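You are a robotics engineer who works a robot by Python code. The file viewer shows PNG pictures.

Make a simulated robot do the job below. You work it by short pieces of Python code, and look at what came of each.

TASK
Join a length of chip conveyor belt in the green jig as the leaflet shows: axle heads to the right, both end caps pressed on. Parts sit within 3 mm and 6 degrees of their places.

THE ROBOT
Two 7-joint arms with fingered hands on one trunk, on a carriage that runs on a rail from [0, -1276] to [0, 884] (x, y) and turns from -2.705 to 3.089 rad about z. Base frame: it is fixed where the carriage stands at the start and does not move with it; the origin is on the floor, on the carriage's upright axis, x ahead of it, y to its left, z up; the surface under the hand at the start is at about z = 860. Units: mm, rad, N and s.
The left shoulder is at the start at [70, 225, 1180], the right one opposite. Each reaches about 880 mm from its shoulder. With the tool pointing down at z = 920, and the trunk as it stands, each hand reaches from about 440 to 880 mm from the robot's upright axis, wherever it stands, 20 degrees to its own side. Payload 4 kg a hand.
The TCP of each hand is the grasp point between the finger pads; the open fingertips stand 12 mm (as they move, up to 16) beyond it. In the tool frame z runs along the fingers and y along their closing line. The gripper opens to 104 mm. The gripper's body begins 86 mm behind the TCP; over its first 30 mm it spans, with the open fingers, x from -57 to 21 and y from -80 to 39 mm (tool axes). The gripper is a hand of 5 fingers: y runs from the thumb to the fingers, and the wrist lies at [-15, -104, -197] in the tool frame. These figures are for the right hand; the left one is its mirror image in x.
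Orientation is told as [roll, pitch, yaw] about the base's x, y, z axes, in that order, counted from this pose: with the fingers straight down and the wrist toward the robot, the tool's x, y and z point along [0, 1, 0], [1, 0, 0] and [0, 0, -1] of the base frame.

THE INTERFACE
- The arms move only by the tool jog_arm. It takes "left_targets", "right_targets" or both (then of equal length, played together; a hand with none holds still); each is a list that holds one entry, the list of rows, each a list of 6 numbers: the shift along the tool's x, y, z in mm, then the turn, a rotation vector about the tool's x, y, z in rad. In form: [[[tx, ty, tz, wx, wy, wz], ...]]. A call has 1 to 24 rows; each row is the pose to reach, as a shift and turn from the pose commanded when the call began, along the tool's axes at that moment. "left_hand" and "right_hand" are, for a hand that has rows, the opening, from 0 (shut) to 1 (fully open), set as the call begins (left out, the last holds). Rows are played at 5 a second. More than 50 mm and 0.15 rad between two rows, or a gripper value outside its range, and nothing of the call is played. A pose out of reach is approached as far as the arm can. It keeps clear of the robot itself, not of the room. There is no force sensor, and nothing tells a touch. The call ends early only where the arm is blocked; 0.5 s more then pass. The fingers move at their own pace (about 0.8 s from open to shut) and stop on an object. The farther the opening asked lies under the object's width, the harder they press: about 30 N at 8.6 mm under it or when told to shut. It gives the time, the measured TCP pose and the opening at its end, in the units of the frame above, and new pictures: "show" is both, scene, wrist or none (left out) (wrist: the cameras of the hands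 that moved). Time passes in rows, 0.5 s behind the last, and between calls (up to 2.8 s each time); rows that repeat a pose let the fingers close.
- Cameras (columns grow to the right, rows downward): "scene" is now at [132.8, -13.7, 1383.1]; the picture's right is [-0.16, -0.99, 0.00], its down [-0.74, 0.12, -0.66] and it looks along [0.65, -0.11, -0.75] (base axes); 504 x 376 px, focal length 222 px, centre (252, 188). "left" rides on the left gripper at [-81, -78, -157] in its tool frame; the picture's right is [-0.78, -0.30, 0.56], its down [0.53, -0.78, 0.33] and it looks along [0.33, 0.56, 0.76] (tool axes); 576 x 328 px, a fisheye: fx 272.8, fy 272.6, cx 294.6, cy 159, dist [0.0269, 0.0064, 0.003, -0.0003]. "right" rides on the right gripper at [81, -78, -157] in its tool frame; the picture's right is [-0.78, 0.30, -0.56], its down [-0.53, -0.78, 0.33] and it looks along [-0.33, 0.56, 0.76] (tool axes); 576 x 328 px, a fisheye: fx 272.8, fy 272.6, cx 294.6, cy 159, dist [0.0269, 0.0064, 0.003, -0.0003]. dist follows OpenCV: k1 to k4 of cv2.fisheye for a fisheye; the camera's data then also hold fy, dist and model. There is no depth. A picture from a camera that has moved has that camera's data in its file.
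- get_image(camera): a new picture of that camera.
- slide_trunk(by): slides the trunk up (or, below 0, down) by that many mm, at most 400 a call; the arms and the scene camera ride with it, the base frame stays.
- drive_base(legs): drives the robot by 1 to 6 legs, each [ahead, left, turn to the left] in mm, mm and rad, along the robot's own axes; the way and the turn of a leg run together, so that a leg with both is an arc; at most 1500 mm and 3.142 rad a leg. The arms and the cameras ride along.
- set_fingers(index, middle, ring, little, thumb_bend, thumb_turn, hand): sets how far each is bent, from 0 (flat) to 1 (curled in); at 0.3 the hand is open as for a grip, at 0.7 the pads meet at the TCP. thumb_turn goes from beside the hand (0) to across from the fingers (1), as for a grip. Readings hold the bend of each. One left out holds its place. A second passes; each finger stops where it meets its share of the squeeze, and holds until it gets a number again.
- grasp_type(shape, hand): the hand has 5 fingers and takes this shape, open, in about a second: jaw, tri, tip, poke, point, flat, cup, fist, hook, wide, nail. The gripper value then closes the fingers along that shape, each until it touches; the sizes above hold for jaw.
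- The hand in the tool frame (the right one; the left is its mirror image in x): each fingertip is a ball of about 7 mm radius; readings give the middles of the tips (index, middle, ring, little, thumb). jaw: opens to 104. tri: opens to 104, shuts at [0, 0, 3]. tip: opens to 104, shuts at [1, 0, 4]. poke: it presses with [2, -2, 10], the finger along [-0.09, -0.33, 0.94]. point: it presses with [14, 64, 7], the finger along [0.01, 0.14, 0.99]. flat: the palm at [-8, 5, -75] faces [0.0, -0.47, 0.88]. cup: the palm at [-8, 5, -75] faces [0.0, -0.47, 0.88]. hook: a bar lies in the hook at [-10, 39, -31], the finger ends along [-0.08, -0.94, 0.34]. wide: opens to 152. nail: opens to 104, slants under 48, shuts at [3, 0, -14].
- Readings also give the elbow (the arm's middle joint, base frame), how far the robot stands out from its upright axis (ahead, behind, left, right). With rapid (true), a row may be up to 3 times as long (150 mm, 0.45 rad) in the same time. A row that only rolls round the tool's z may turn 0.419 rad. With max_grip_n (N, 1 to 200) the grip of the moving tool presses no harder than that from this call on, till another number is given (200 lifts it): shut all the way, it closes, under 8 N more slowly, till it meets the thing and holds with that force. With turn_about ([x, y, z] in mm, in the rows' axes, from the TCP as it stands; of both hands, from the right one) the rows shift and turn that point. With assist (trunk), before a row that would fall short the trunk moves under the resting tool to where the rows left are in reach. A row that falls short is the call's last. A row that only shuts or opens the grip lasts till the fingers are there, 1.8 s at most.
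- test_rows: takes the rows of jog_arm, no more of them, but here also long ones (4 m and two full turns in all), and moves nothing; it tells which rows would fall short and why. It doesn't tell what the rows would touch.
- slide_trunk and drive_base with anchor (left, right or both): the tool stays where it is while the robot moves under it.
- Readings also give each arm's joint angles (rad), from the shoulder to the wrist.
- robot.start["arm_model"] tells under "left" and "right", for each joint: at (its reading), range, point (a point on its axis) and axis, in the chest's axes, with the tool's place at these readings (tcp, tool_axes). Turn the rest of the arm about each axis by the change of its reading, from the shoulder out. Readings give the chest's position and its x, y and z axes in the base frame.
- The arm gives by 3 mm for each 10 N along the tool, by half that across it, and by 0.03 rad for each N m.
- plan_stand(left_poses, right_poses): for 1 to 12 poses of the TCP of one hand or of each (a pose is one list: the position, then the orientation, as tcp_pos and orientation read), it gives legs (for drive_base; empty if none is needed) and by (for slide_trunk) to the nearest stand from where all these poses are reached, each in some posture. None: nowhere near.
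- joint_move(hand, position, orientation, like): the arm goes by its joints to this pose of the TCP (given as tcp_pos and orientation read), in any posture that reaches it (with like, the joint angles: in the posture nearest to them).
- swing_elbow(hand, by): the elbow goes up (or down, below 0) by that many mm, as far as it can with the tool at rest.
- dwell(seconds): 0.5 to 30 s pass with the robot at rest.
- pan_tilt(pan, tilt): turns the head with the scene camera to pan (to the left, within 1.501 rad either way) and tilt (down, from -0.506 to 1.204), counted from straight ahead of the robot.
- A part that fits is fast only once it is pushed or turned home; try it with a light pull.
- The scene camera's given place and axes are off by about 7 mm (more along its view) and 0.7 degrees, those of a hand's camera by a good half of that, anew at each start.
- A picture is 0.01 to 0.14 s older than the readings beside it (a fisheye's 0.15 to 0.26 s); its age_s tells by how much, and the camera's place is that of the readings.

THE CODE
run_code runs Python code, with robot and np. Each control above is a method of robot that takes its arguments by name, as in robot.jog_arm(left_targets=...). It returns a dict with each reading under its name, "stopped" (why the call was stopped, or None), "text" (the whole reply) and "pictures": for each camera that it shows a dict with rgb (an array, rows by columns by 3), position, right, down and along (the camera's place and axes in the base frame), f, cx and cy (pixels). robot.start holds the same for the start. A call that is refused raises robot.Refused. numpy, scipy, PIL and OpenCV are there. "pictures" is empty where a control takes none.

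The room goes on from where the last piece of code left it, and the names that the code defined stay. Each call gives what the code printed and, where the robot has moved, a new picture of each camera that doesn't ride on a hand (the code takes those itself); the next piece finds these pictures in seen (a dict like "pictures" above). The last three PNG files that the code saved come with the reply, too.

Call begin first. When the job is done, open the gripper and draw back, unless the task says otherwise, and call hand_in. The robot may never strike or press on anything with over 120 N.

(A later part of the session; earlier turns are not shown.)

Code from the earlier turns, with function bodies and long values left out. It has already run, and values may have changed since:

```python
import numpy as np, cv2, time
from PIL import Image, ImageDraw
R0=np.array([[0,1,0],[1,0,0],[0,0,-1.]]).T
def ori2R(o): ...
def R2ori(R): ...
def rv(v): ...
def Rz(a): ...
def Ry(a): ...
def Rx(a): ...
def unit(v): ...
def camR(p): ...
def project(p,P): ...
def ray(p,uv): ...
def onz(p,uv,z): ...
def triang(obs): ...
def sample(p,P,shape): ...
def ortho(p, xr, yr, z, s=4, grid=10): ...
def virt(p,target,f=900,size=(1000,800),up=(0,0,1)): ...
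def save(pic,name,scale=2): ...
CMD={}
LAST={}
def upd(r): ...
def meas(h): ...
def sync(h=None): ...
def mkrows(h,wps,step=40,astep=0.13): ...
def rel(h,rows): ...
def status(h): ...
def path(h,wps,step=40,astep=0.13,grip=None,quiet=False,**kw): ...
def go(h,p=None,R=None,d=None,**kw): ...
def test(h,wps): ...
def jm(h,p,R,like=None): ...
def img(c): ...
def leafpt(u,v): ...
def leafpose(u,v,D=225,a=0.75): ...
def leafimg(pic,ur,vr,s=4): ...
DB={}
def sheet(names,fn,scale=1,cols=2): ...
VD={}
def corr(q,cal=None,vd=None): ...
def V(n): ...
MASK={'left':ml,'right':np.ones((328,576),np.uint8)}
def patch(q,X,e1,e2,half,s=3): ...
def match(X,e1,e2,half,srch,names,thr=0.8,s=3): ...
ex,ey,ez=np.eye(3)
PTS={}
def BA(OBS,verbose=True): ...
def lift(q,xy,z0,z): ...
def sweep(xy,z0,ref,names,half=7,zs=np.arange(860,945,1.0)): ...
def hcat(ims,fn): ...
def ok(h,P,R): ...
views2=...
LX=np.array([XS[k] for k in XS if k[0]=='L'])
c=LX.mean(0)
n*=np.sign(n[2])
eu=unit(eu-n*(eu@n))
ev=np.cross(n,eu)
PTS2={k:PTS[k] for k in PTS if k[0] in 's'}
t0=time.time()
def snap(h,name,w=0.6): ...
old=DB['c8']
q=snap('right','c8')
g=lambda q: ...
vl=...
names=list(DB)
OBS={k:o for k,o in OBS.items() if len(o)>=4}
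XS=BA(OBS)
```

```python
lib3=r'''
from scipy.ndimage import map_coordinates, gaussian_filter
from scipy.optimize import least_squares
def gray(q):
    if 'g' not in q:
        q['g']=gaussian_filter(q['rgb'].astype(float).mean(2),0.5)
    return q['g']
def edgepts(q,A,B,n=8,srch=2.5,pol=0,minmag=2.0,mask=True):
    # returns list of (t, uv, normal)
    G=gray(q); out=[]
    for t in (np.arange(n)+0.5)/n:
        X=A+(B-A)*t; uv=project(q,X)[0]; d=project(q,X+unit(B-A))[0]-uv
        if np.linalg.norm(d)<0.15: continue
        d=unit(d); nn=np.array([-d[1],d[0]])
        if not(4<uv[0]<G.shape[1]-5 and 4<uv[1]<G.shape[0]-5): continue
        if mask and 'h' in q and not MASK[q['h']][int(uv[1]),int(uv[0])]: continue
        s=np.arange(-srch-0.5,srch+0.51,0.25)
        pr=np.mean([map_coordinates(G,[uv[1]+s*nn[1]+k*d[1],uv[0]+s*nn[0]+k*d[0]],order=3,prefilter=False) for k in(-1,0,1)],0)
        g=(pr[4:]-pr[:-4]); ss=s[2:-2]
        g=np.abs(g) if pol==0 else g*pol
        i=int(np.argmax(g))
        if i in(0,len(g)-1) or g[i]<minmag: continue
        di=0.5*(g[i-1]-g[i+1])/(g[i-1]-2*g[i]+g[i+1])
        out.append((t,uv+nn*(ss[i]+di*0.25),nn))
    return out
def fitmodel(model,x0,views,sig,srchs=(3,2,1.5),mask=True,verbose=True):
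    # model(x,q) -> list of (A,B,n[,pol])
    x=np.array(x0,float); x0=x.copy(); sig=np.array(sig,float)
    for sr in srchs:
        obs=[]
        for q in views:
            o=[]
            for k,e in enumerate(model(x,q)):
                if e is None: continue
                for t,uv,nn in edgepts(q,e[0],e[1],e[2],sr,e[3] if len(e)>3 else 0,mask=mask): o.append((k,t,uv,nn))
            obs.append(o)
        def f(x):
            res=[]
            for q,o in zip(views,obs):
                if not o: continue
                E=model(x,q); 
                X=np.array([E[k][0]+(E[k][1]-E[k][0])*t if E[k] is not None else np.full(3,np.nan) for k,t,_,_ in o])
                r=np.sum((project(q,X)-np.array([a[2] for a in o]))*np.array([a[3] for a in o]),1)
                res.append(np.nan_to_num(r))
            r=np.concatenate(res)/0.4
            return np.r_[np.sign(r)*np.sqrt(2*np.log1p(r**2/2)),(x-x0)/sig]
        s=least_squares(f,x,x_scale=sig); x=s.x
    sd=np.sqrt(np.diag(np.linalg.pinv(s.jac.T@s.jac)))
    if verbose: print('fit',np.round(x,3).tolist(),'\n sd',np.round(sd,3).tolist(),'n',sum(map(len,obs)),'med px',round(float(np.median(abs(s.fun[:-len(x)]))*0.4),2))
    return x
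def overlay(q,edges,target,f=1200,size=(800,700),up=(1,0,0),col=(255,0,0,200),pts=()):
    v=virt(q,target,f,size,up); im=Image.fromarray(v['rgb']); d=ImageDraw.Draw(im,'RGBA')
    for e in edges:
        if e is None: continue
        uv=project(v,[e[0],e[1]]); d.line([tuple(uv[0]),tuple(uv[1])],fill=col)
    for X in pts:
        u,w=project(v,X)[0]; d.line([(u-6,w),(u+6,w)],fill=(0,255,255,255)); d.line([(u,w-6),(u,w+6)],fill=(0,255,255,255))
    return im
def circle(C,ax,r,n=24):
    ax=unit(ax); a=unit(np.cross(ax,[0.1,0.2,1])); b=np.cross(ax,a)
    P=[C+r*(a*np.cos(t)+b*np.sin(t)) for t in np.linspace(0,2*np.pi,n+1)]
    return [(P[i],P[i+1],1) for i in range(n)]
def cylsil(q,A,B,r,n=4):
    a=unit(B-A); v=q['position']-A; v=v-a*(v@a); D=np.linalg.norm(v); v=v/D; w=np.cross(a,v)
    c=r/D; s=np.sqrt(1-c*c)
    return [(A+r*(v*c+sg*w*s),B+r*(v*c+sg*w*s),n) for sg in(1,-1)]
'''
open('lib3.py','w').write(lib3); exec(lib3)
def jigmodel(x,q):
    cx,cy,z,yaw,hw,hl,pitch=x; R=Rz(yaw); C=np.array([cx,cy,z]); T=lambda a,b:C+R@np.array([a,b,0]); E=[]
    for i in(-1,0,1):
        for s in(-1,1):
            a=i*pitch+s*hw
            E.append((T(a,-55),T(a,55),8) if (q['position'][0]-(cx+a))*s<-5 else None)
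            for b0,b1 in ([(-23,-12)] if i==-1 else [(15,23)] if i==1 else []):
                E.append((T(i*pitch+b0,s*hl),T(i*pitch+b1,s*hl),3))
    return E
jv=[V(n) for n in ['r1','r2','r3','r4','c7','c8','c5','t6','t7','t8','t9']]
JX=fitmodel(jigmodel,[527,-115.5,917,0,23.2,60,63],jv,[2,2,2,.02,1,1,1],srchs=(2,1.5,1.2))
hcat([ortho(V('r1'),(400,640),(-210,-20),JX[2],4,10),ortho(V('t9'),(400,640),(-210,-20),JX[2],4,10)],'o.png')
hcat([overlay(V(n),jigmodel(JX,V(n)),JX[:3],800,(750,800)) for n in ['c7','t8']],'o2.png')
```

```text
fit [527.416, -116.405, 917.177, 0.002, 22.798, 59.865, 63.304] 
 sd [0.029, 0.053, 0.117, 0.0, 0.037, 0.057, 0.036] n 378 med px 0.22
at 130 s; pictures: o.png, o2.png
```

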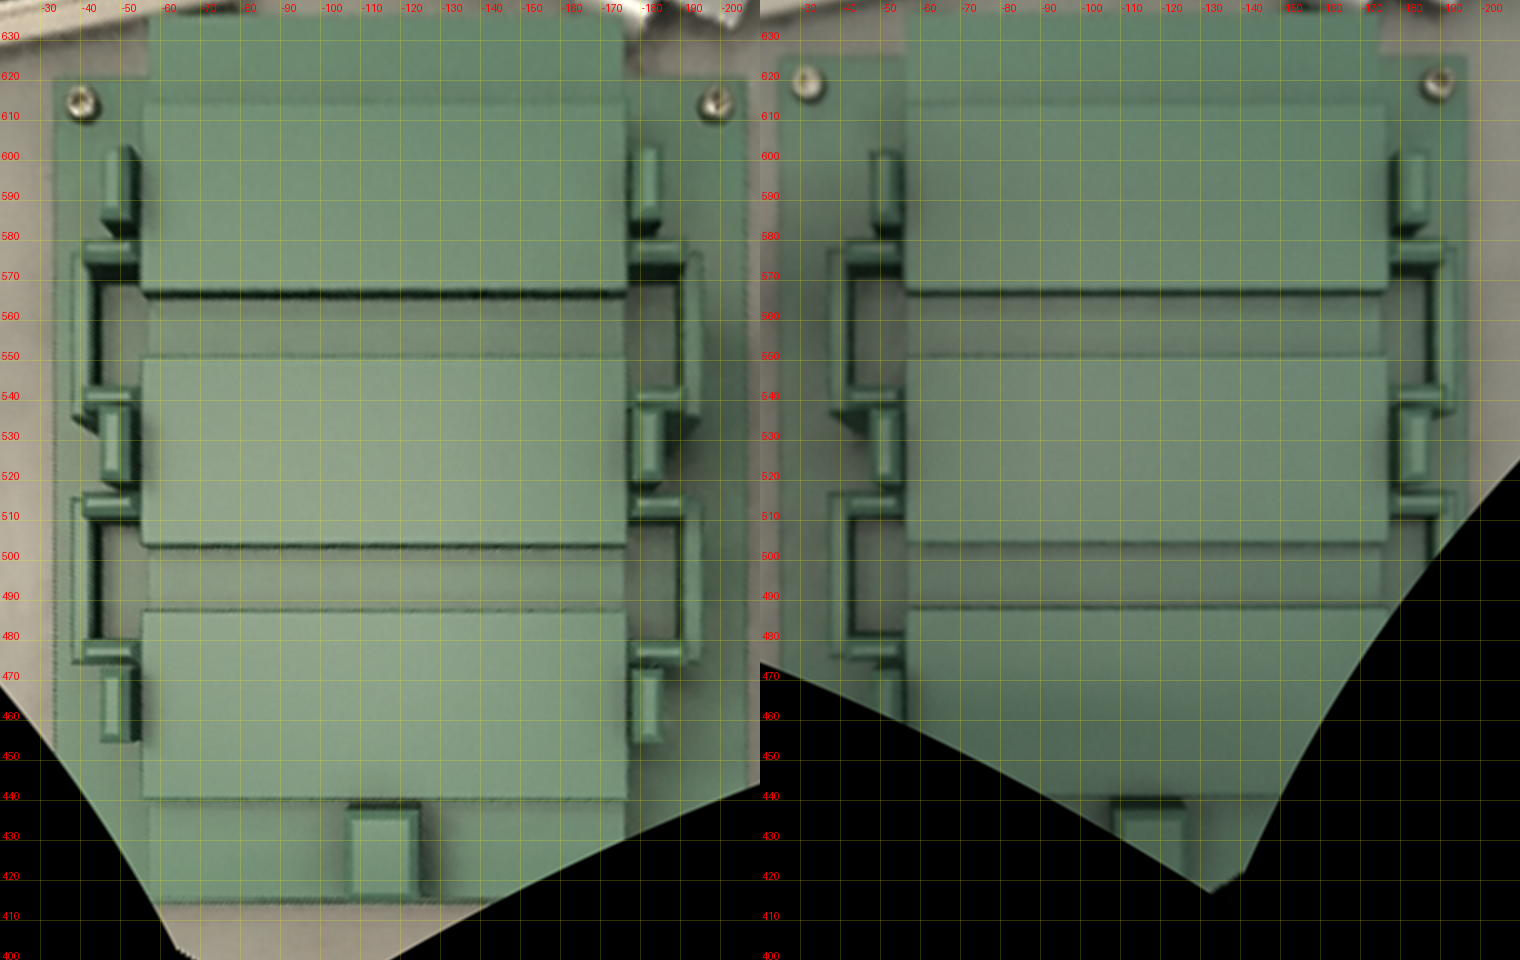

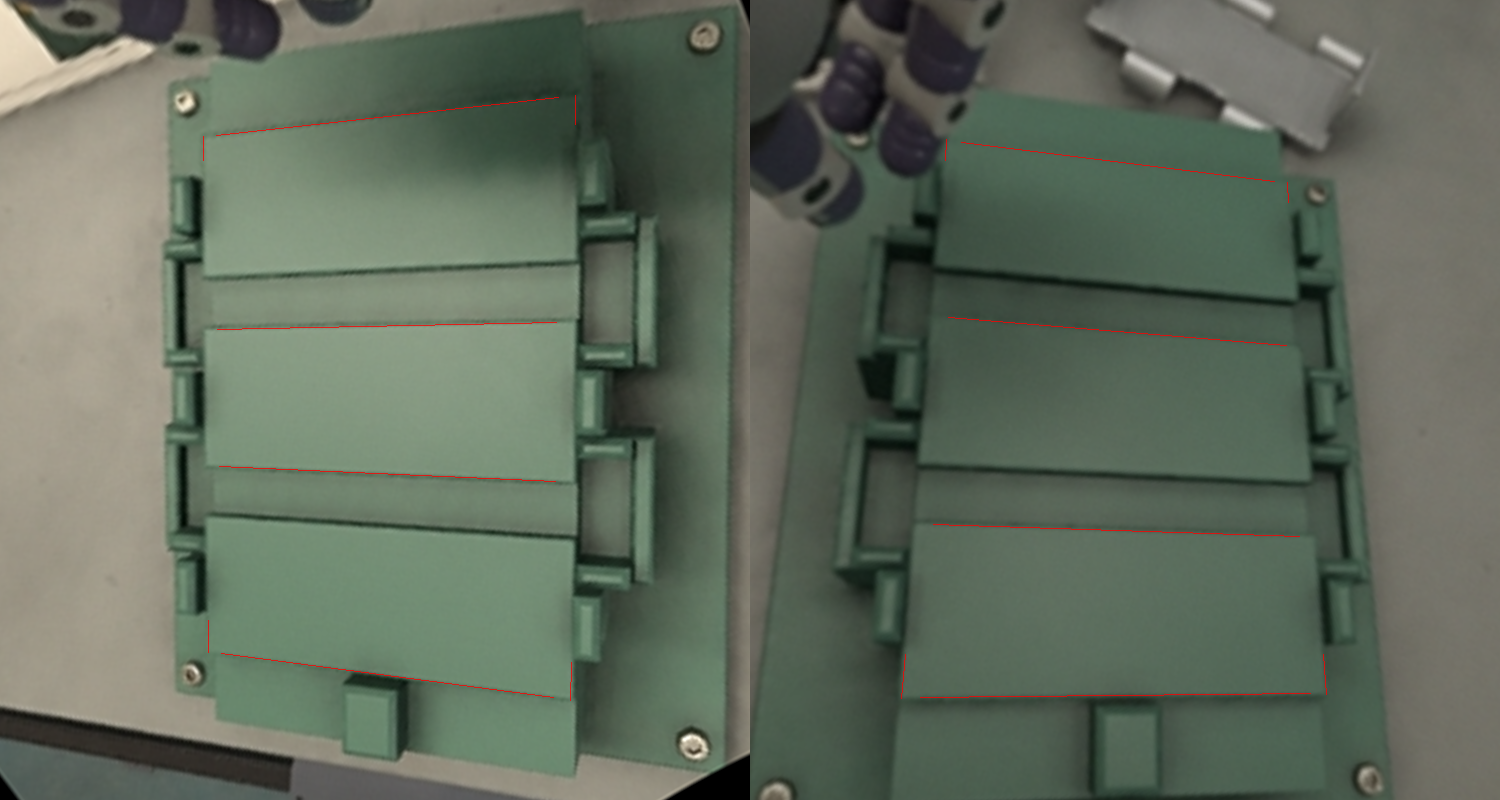

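```python
for nm,P,R in [('a1',[500,-500,960],R0),('a2',[570,-460,960],Rz(0.9)@R0),('a3',[470,-480,960],Rz(-0.7)@R0)]:
    go('right',P,R,quiet=True); snap('right',nm); status('right')
go('right',[494,-426,1000],Rz(-0.6)@R0)
r=upd(robot.grasp_type(shape='wide',hand='right')); print(r['right_finger_gap'],r['right_bend'],r['right_fingertips'])
for g in (0.92,0.85,0.78,0.72):
    go('right',grip=g,quiet=True); print(g,LAST['right_finger_gap'],LAST['right_bend'],LAST['right_fingertips'])
go('right',grip=1,quiet=True)
q=snap('right','a4'); save(q,'right.png',2)
def platemodel(x,q,cleat=False):
    C=np.array(x[:3]); R=Rz(x[3])@Rx(x[4])@Ry(x[5]); hw,hl,wh,ww,kz,kr,hp=x[6:13] if len(x)>6 else PD
    T=lambda a,b,c=0:C+R@np.array([a,b,c]); E=[]; cam=R.T@(q['position']-C)
    for b0,b1 in [(-58,-38),(-10,10),(38,58)]: E.append((T(-hw,b0),T(-hw,b1),3))
    for b0,b1 in [(-34,-14),(14,34)]: E.append((T(hw,b0),T(hw,b1),3))
    for s in(-1,1):
        for a0,a1 in[(-22,-15),(15,22)]: E.append((T(a0,s*hl),T(a1,s*hl),2))
        for o in (0,2.4): E.append((T(-ww+1,s*(hl-o),wh),T(ww-1,s*(hl-o),wh),4))
        for a in(-ww,ww): E.append((T(a,s*(hl-1.2),8),T(a,s*(hl-1.2),wh-2),3))
    for a,bs in((-hp,(-24,24)),(hp,(-48,0,48))):
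        for b in bs:
            e=cylsil(q,T(a,b-8,kz),T(a,b+8,kz),kr,4)
            e.sort(key=lambda t:-np.sign(a)*(R.T@(t[0]-C))[0]); E.append(e[0])
    return E
av=[V(n) for n in ['a1','a2','a3']]
x0=[494,-426,869,np.radians(-125),0,0,23,59.5,27,13.5,-1.5,7,31.7]
hcat([overlay(q,platemodel(x0,q),x0[:3],900,(520,600)) for q in av],'o.png')
```

```text
right t=132.3 tcp [ 501.6 -499.5  960.4] err [1.6 0.5 0.4] rerr [-0.003, 0.0, -0.002] gap 4.8 stop None
right t=134.8 tcp [ 569.5 -458.7  960.3] err [-0.5  1.3  0.3] rerr [0.001, 0.001, 0.0] gap 4.8 stop None
right t=138.5 tcp [ 470.9 -481.2  958.3] err [ 0.9 -1.2 -1.7] rerr [-0.0, 0.001, 0.001] gap 4.8 stop None
right t=139.4 tcp [ 494.  -426.2  999.7] err [ 0.  -0.2 -0.3] rerr [0.002, 0.001, -0.001] gap 4.8 stop None
146.2 [0.16, 0.19, 0.16, 0.08, 0.0, 1.0] [[6.0, 81.4, -13.2], [-11.6, 77.6, -8.2], [-28.0, 79.0, -12.1], [-47.2, 71.7, -31.2], [-0.5, -81.9, -13.1]]
0.92 141.8 [0.22, 0.21, 0.18, 0.06, 0.0, 1.0] [[6.1, 72.4, -7.8], [-11.2, 75.4, -7.2], [-26.4, 76.7, -10.9], [-44.4, 74.1, -33.1], [0.0, -73.2, -5.8]]
0.85 129.1 [0.24, 0.24, 0.21, 0.14, 0.0, 1.0] [[5.6, 70.2, -5.0], [-9.9, 71.3, -3.2], [-27.0, 72.7, -7.9], [-43.2, 69.3, -28.4], [-0.1, -69.7, -4.6]]
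0.78 120.2 [0.27, 0.26, 0.26, 0.22, 0.04, 0.98] [[6.0, 66.6, -2.7], [-11.8, 65.6, 0.5], [-27.0, 66.4, -4.1], [-42.5, 64.5, -24.4], [-0.5, -65.8, -2.6]]
0.72 110.5 [0.29, 0.28, 0.28, 0.27, 0.2, 0.97] [[6.1, 61.9, 1.3], [-11.8, 62.8, 1.8], [-25.9, 63.2, -1.3], [-43.4, 59.8, -21.1], [0.5, -62.0, 0.0]]
at 146 s; pictures: scene, right.png, o.png
```

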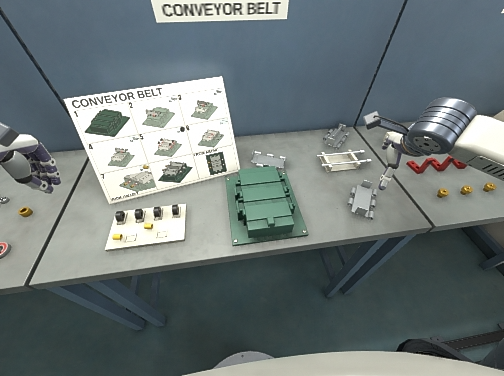

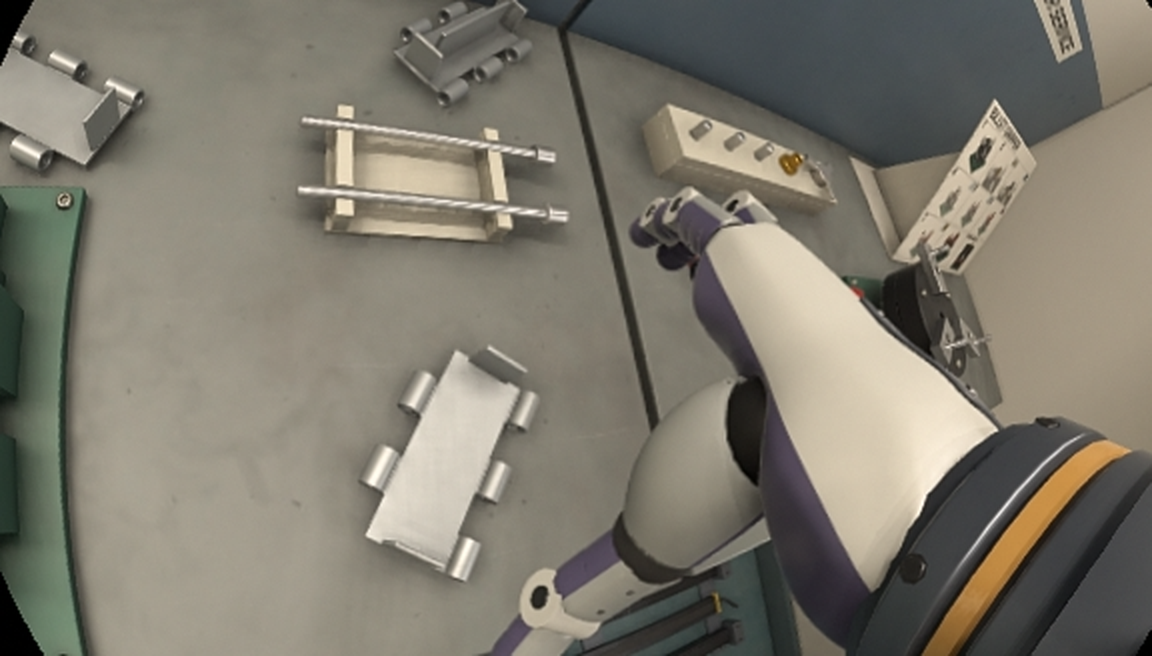

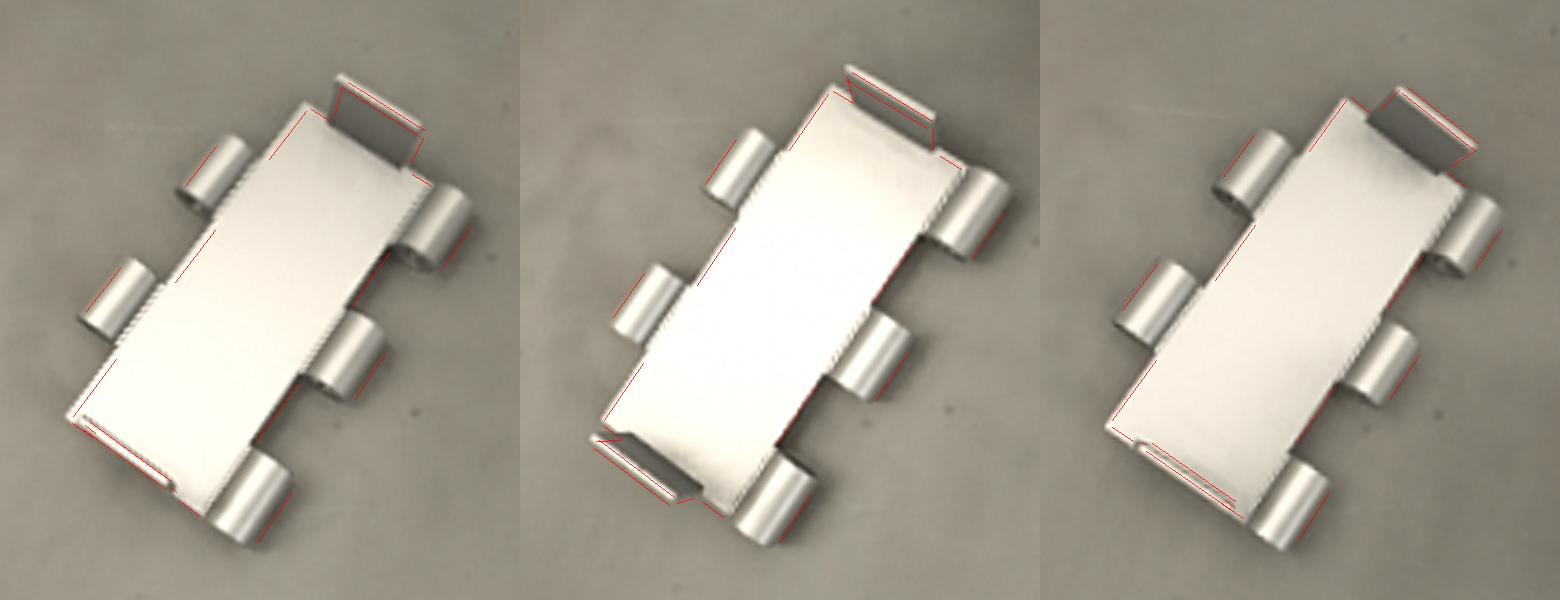

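```python
av=[V(n) for n in ['a1','a2','a3','a4']]
x0=[494.7,-425.2,869,np.radians(-125),0,0,23,59.5,27,13.5,-1.5,7,31.7]
xa=fitmodel(platemodel,x0,av,[2,2,2,.03,.005,.005,1,1,2,1,1,1,.3],srchs=(2.5,1.5,1.2))
print(np.degrees(xa[3]))
hcat([overlay(q,platemodel(xa,q),xa[:3],900,(520,600)) for q in av[:3]],'o.png')
# table height from specks
for xy in [(460,-470.5),(456.5,-448.5)]:
    print(sweep(xy,868,'a1',['a2','a3','a4'],half=5,zs=np.arange(850,875,0.5)))
```

```text
fit [494.663, -425.483, 870.204, -2.183, 0.001, -0.009, 23.209, 59.46, 23.627, 13.93, -1.662, 4.991, 31.533] 
 sd [0.078, 0.068, 0.291, 0.001, 0.003, 0.004, 0.078, 0.11, 0.394, 0.175, 0.448, 0.295, 0.287] n 184 med px 0.29
-125.09380734665382
(array([ 461.29, -472.39,  859.  ]), 0.51)
(array([ 457.08, -449.05,  863.5 ]), 0.84)
at 146 s; pictures: o.png
```

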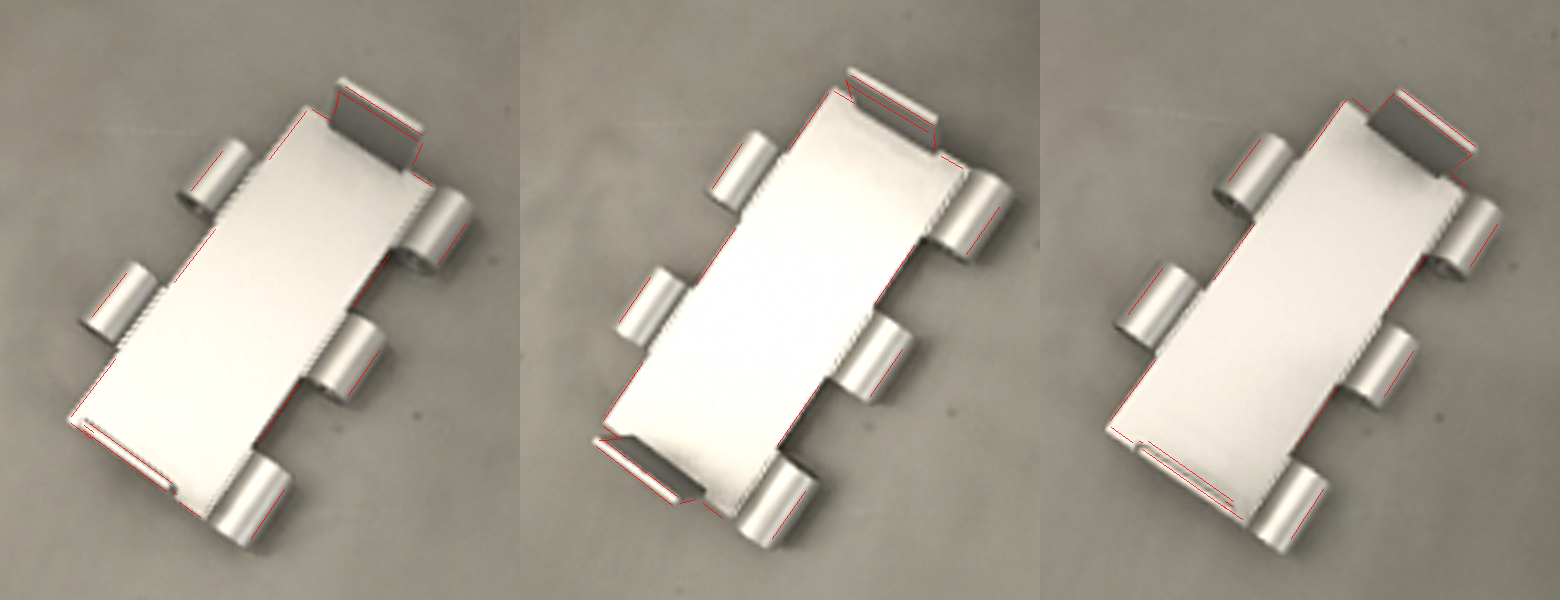

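```python
def platemodel(x,q,wings=(-1,1),cleat=False,far=True,near=True):
    C=np.array(x[:3]); R=Rz(x[3])@Rx(x[4])@Ry(x[5]); hw,hl,wh,ww,wt=x[6:11] if len(x)>6 else PD
    T=lambda a,b,c=0:C+R@np.array([a,b,c]); E=[]
    if near:
        for b0,b1 in [(-58,-38),(-10,10),(38,58)]: E.append((T(-hw,b1),T(-hw,b0),4,-1))
    if far:
        for b0,b1 in [(-34,-14),(14,34)]: E.append((T(hw,b0),T(hw,b1),4,-1))
    for s in wings:
        for a0,a1 in[(-22,-16),(16,21)]: E.append((T(s*a1,s*hl),T(s*a0,s*hl),2,-1))
        E.append((T(s*(ww-1),s*hl,wh),T(-s*(ww-1),s*hl,wh),5,-1))
        E.append((T(-s*(ww-1),s*(hl-wt),wh),T(s*(ww-1),s*(hl-wt),wh),5,-1))
    return E
x0=[494.7,-425.3,870,-2.183,0,0,23.2,59.5,27,13.9,2.5]
xa=fitmodel(platemodel,x0,av,[2,2,2,.03,.003,.003,1,1,2,.1,.5],srchs=(2,1.5,1.2))
hcat([overlay(q,platemodel(xa,q),xa[:3],900,(520,600)) for q in av[:3]],'o.png')
```

```text
fit [495.865, -425.796, 868.387, -2.181, 0.002, 0.001, 23.073, 60.371, 25.151, 13.9, 1.985] 
 sd [0.074, 0.067, 0.329, 0.002, 0.003, 0.003, 0.068, 0.106, 0.42, 0.1, 0.107] n 131 med px 0.24
at 146 s; pictures: o.png
```

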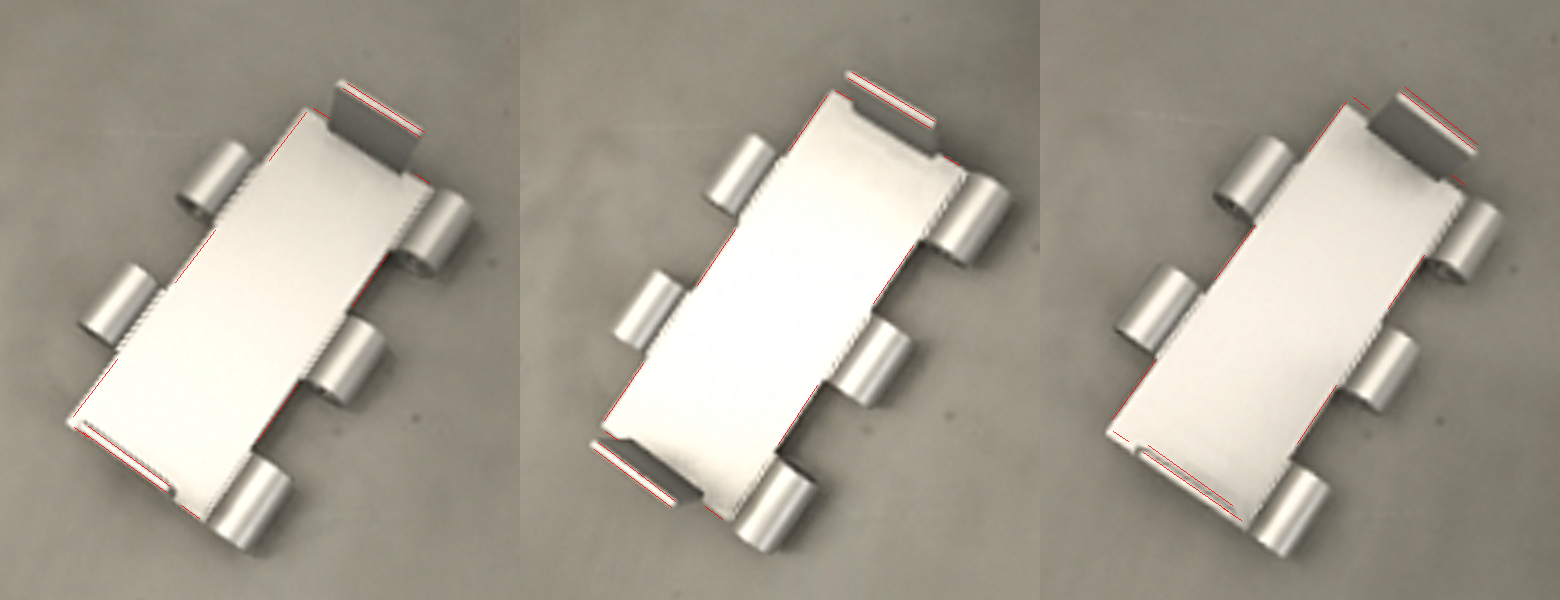

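```python
PD=[23.1,59.8,25.5,13.9,2.2]
PA=np.array([495.3,-425.6,869]); yA=-2.182
RA=Rz(yA+np.pi/2)@R0
GA=PA+RA@[2.5,0,0]; GA[2]=886
go('right',GA+[0,0,40],RA,grip=1,quiet=True)
go('right',GA,RA,step=10,grip=0.95)
q=snap('right','g'); save(q,'right.png',2); print(LAST['right_fingertips'])
r=upd(robot.pan_tilt(pan=-0.7,tilt=0.85)); s=r['pictures']['scene']; save(virt(s,PA+[0,0,40],1500,(800,800)),'v.png',1)
```

```text
right t=148.0 tcp [ 497.  -424.2  886. ] err [ 0.27 -0.65  0.  ] rerr [0.001, -0.003, 0.002] gap 144.4 stop None
[[5.6, 79.1, -11.1], [-10.7, 78.8, -10.0], [-26.8, 80.0, -13.8], [-44.9, 74.8, -34.6], [-0.4, -80.2, -11.3]]
at 150 s; pictures: scene, right.png, v.png
```

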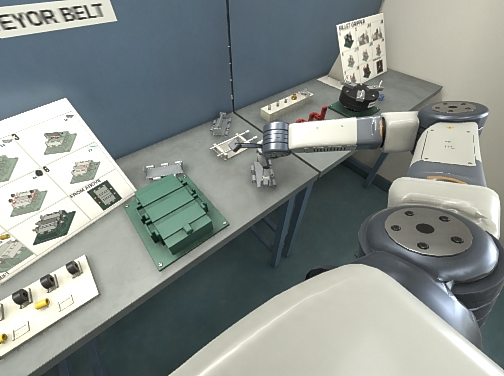

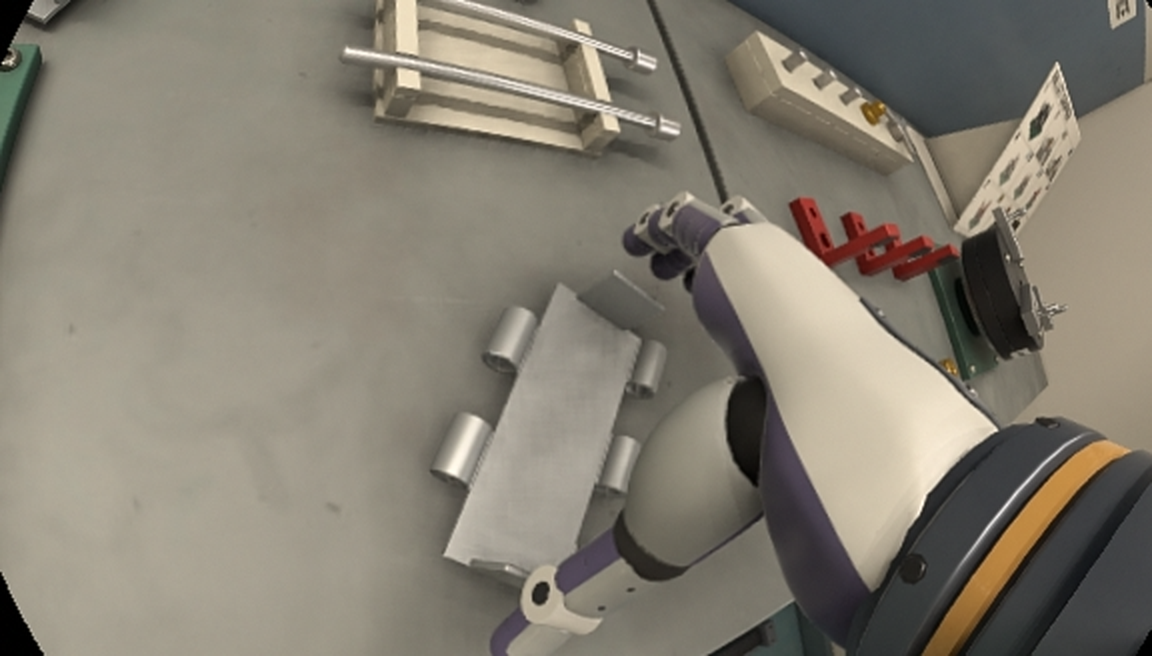

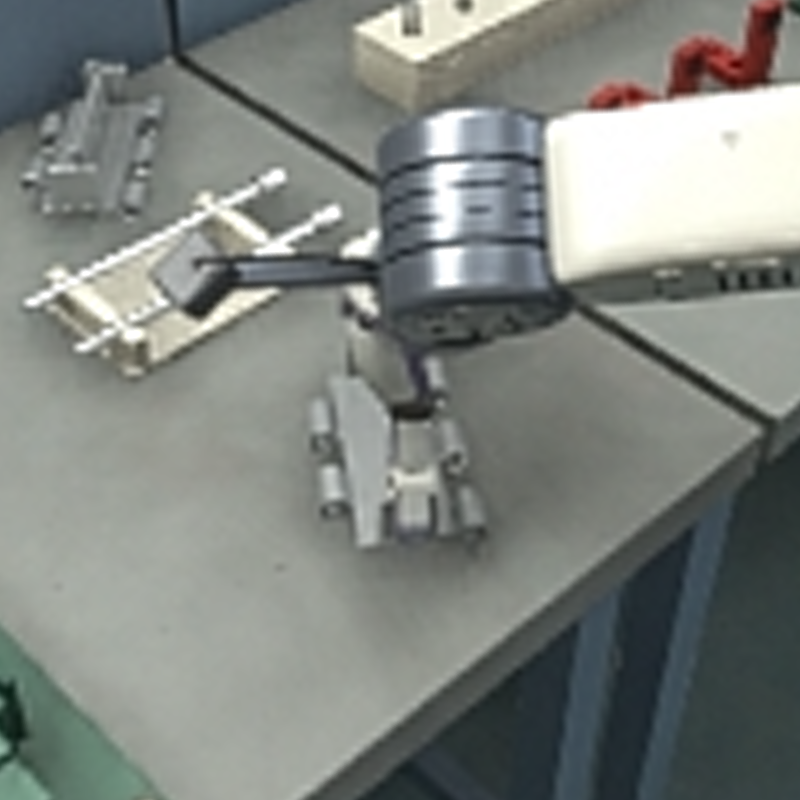

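```python
go('right',d=[0,0,-2],grip=0.86,max_grip_n=15,quiet=True)
pc,Rc=CMD['right']
path('right',[(pc,Rc)]*4,grip=0.68)
print(LAST['right_fingertips'],LAST['right_bend'])
q=snap('right','g'); save(q,'right.png',2)
def tips(h):
    p,R=meas(h); return np.array(LAST[h+'_fingertips'])@R.T+p
print(tips('right'))
```

```text
right t=152.4 tcp [ 497.6 -423.4  885. ] err [0.87 0.15 1.  ] rerr [-0.001, -0.007, 0.001] gap 117.9 stop None
[[5.9, 65.8, -0.6], [-10.4, 64.2, 0.9], [-28.6, 58.1, 0.5], [-42.4, 56.3, -18.8], [0.5, -67.4, -2.8]] [0.26, 0.28, 0.31, 0.33, 0.0, 0.97]
[[ 554.52 -456.88  888.31]
 [ 542.71 -468.75  885.98]
 [ 527.29 -480.19  886.34]
 [ 517.9  -490.51  905.62]
 [ 440.42 -385.72  889.  ]]
at 153 s; pictures: scene, right.png
```

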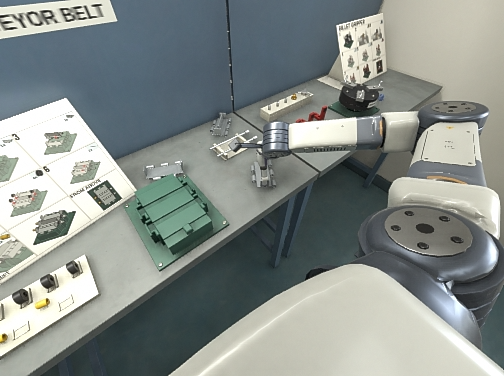

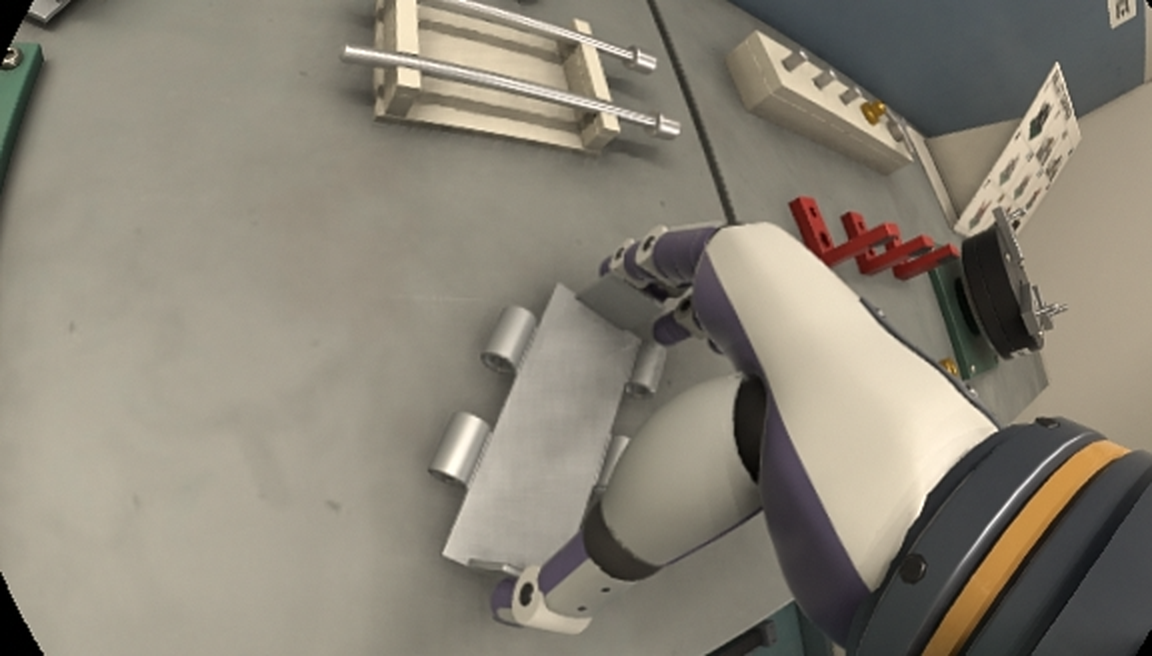

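```python
go('right',d=[0,0,24],step=6,quiet=True)
q=snap('right','g2'); status('right'); print(LAST['right_fingertips'])
def inhand(q,x0,**kw):
    x=fitmodel(lambda x,q:platemodel(x,q,**kw),x0,[q],[3,3,3,.05,.05,.05],srchs=(3,2,1.5),mask=False)
    return x
x=inhand(V('g'),[*PA,yA,0,0],wings=(1,),far=False)
x2=inhand(V('g2'),[*(PA+[0,0,24]),yA,0,0],wings=(1,),far=False)
hcat([overlay(V('g'),platemodel(x,q),x[:3],900,(700,700)),overlay(V('g2'),platemodel(x2,q),x2[:3],900,(700,700))],'o.png')
```

```text
right t=154.7 tcp [ 497.4 -424.1  906.8] err [ 0.67 -0.55 -1.2 ] rerr [0.002, -0.001, 0.002] gap 115.0 stop None
[[6.8, 65.7, -0.9], [-10.4, 64.0, 0.8], [-28.6, 58.1, 0.5], [-42.4, 56.3, -18.8], [0.3, -66.0, -2.7]]
fit [495.312, -426.336, 870.651, -2.193, -0.042, -0.015] 
 sd [1.359, 1.721, 1.98, 0.008, 0.022, 0.016] n 20 med px 0.07
fit [496.865, -423.77, 894.24, -2.199, -0.064, 0.083] 
 sd [1.391, 1.728, 1.941, 0.009, 0.026, 0.029] n 22 med px 0.21
at 155 s; pictures: scene, o.png
```

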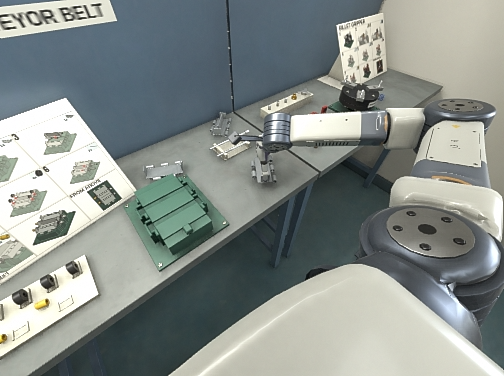

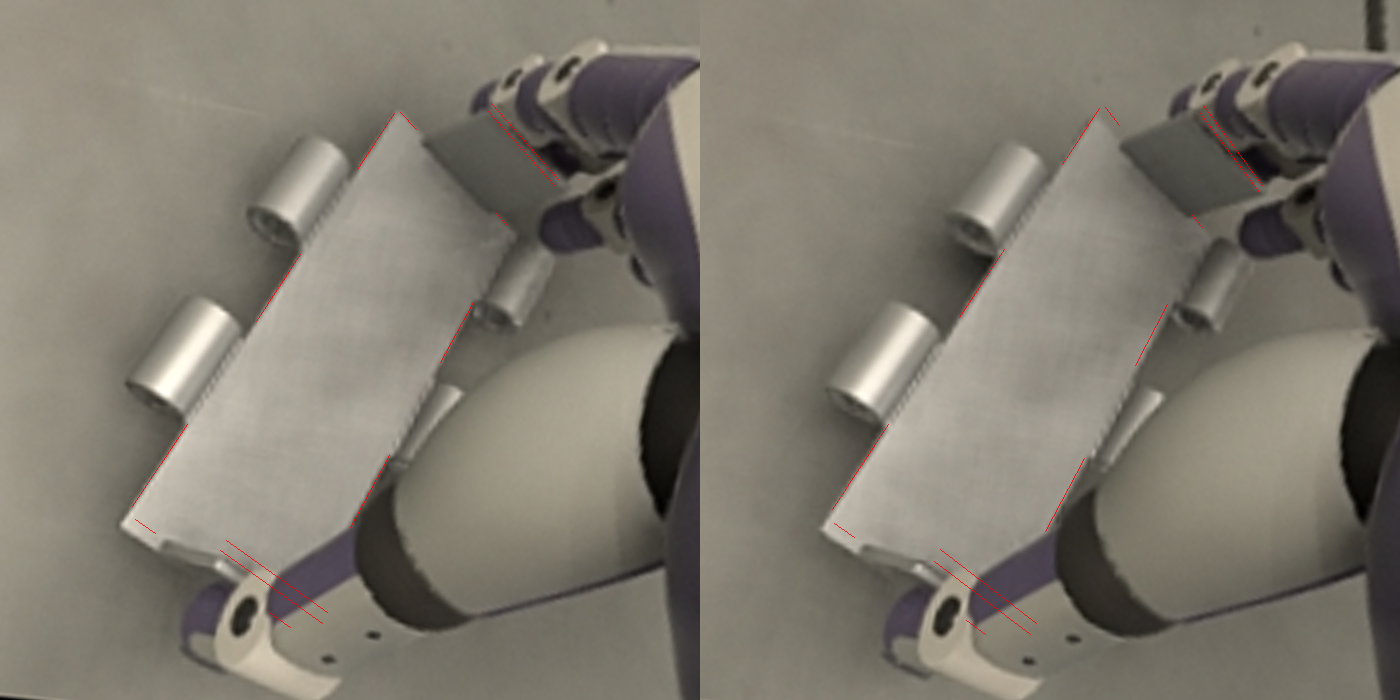

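```python
RP=Rz(np.pi/2)@R0
JC=np.array([527.5,-116.2,917.0]); PITCH=63.4
go('right',d=[0,0,80],step=20,quiet=True)
T1=JC+[-PITCH,0,3]
G1=T1+RP@[2.5,0,0]+[0,0,15]
go('right',G1+[0,0,55],RP,step=25,astep=0.1)
go('right',G1+[0,0,20],RP,step=10)
upd(robot.pan_tilt(pan=-0.2,tilt=0.9))
RL=Rz(-0.5)@Rx(-0.5)@R0
print(ok('left',[480,60,960],RL))
go('left',[480,100,1000],RL,quiet=True)
go('left',[490,50,960],RL)
ql=snap('left','hl'); q=snap('right','hr',0); save(q,'right.png',2); save(ql,'left.png',2)
```

```text
right t=161.0 tcp [ 463.5 -115.6  989.1] err [ 1.9  0.6 -0.9] rerr [0.002, 0.001, -0.001] gap 112.3 stop None
right t=162.1 tcp [ 462.2 -117.1  954.9] err [ 0.6 -0.9 -0.1] rerr [0.002, 0.003, -0.003] gap 112.3 stop None
True
left t=166.2 tcp [489.2  51.3 961.1] err [-0.8  1.3  1.1] rerr [-0.002, 0.001, -0.002] gap 3.0 stop None
at 167 s; pictures: scene, right.png, left.png
```

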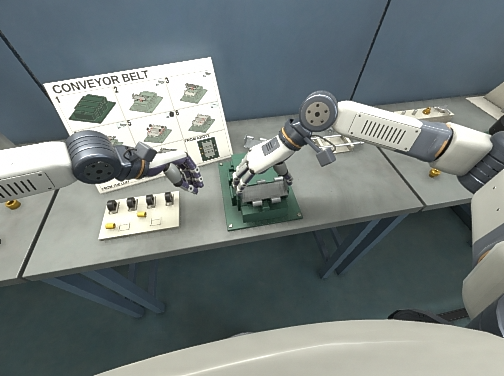

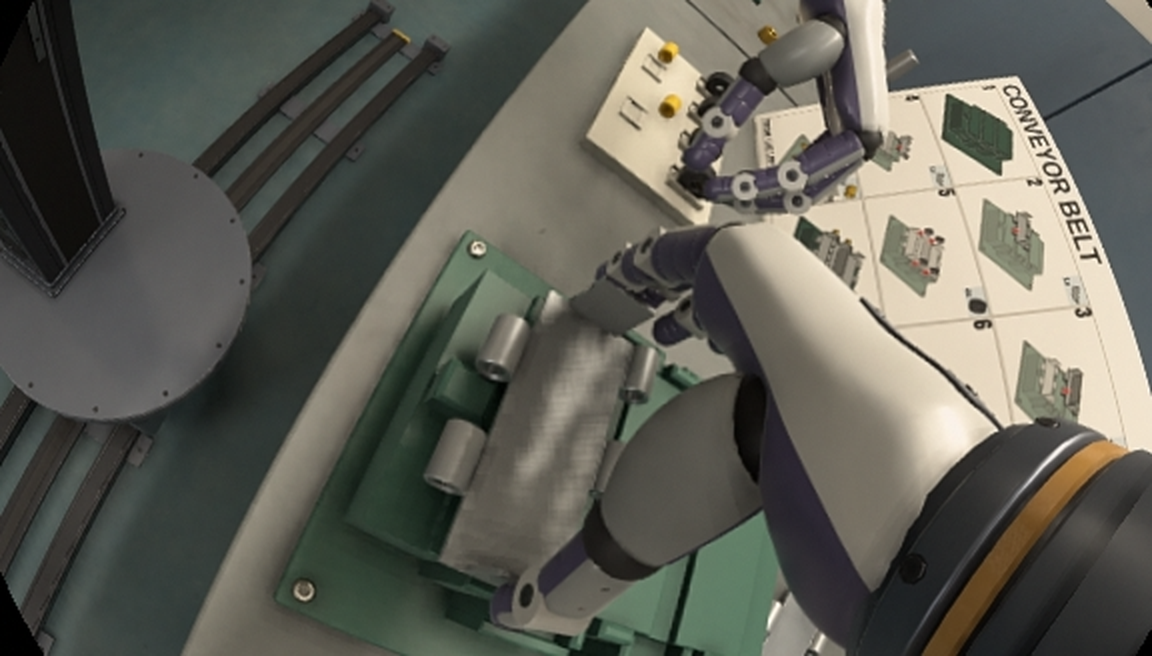

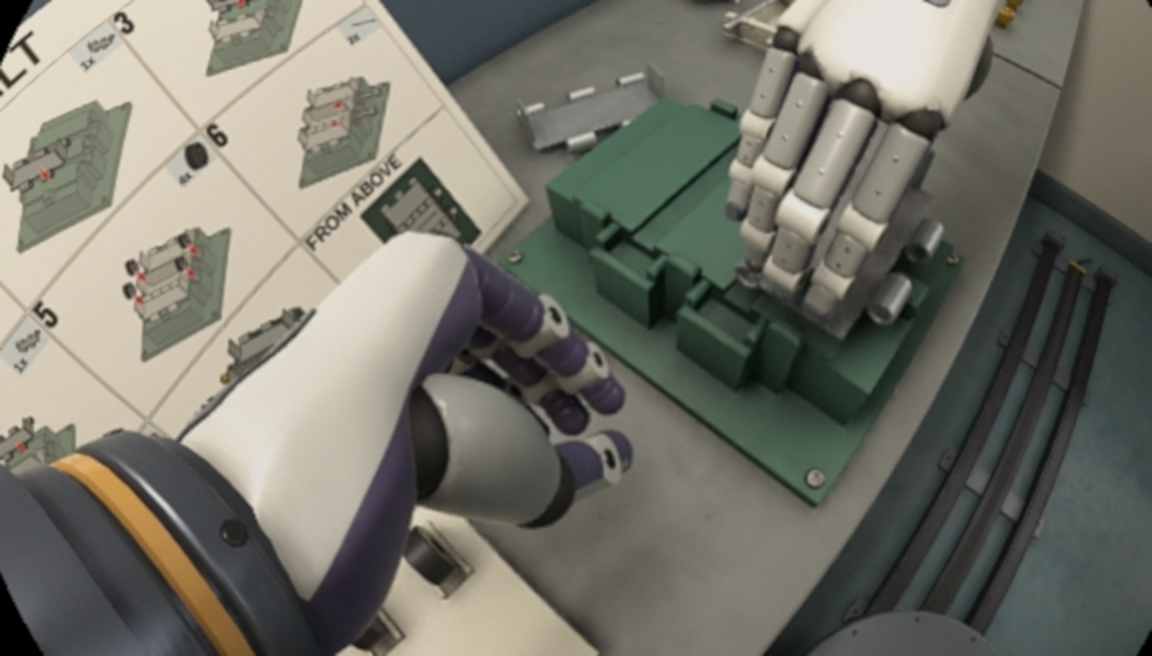

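```python
print(LAST['right_fingertips'],LAST['right_bend'])
def platewire(x,q=None,cleat=False):
    C=np.array(x[:3]); R=Rz(x[3])@Rx(x[4])@Ry(x[5]); hw,hl,wh,ww,wt=PD
    T=lambda a,b,c=0:C+R@np.array([a,b,c]); E=[]
    cs=[T(-hw,-hl),T(hw,-hl),T(hw,hl),T(-hw,hl)]
    E+=[(cs[i],cs[(i+1)%4]) for i in range(4)]
    for s in(-1,1):
        w=[T(-ww,s*(hl-wt)),T(-ww,s*(hl-wt),wh),T(ww,s*(hl-wt),wh),T(ww,s*(hl-wt))]
        E+=[(w[i],w[i+1]) for i in range(3)]
    for a,bs in((-31.7,(-24,24)),(31.7,(-48,0,48))):
        for b in bs:
            for e in(-11.3,11.3): E+=circle(T(a,b+e,KZ),R[:,1],7,12)
    return E
KZ=-0.5
x=[*(T1+[0,0,20]),0,0,0]
vr=virt(V('hr'),x[:3],1100,(800,800),up=(1,0,0)); vl_=virt(V('hl'),x[:3],1500,(800,800),up=(0,0,1))
hcat([overlay(V('hr'),platewire(x),x[:3],1100,(800,800)),overlay(V('hl'),platewire(x),x[:3],1500,(800,800),up=(0,0,1))],'o.png')
hcat([Image.fromarray(vr['rgb']),Image.fromarray(vl_['rgb'])],'o2.png')
xg=[*PA,yA,0,0]
hcat([overlay(V('g'),platewire(xg),xg[:3],1100,(800,800)),overlay(V('a1'),platewire(xg),xg[:3],1200,(800,800))],'o3.png')
```

```text
[[6.0, 63.6, -0.3], [-11.1, 62.0, 1.7], [-28.6, 58.1, 0.5], [-42.4, 56.3, -18.8], [0.3, -67.4, -2.1]] [0.28, 0.28, 0.31, 0.33, 0.04, 0.97]
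at 167 s; pictures: o.png, o2.png, o3.png
```

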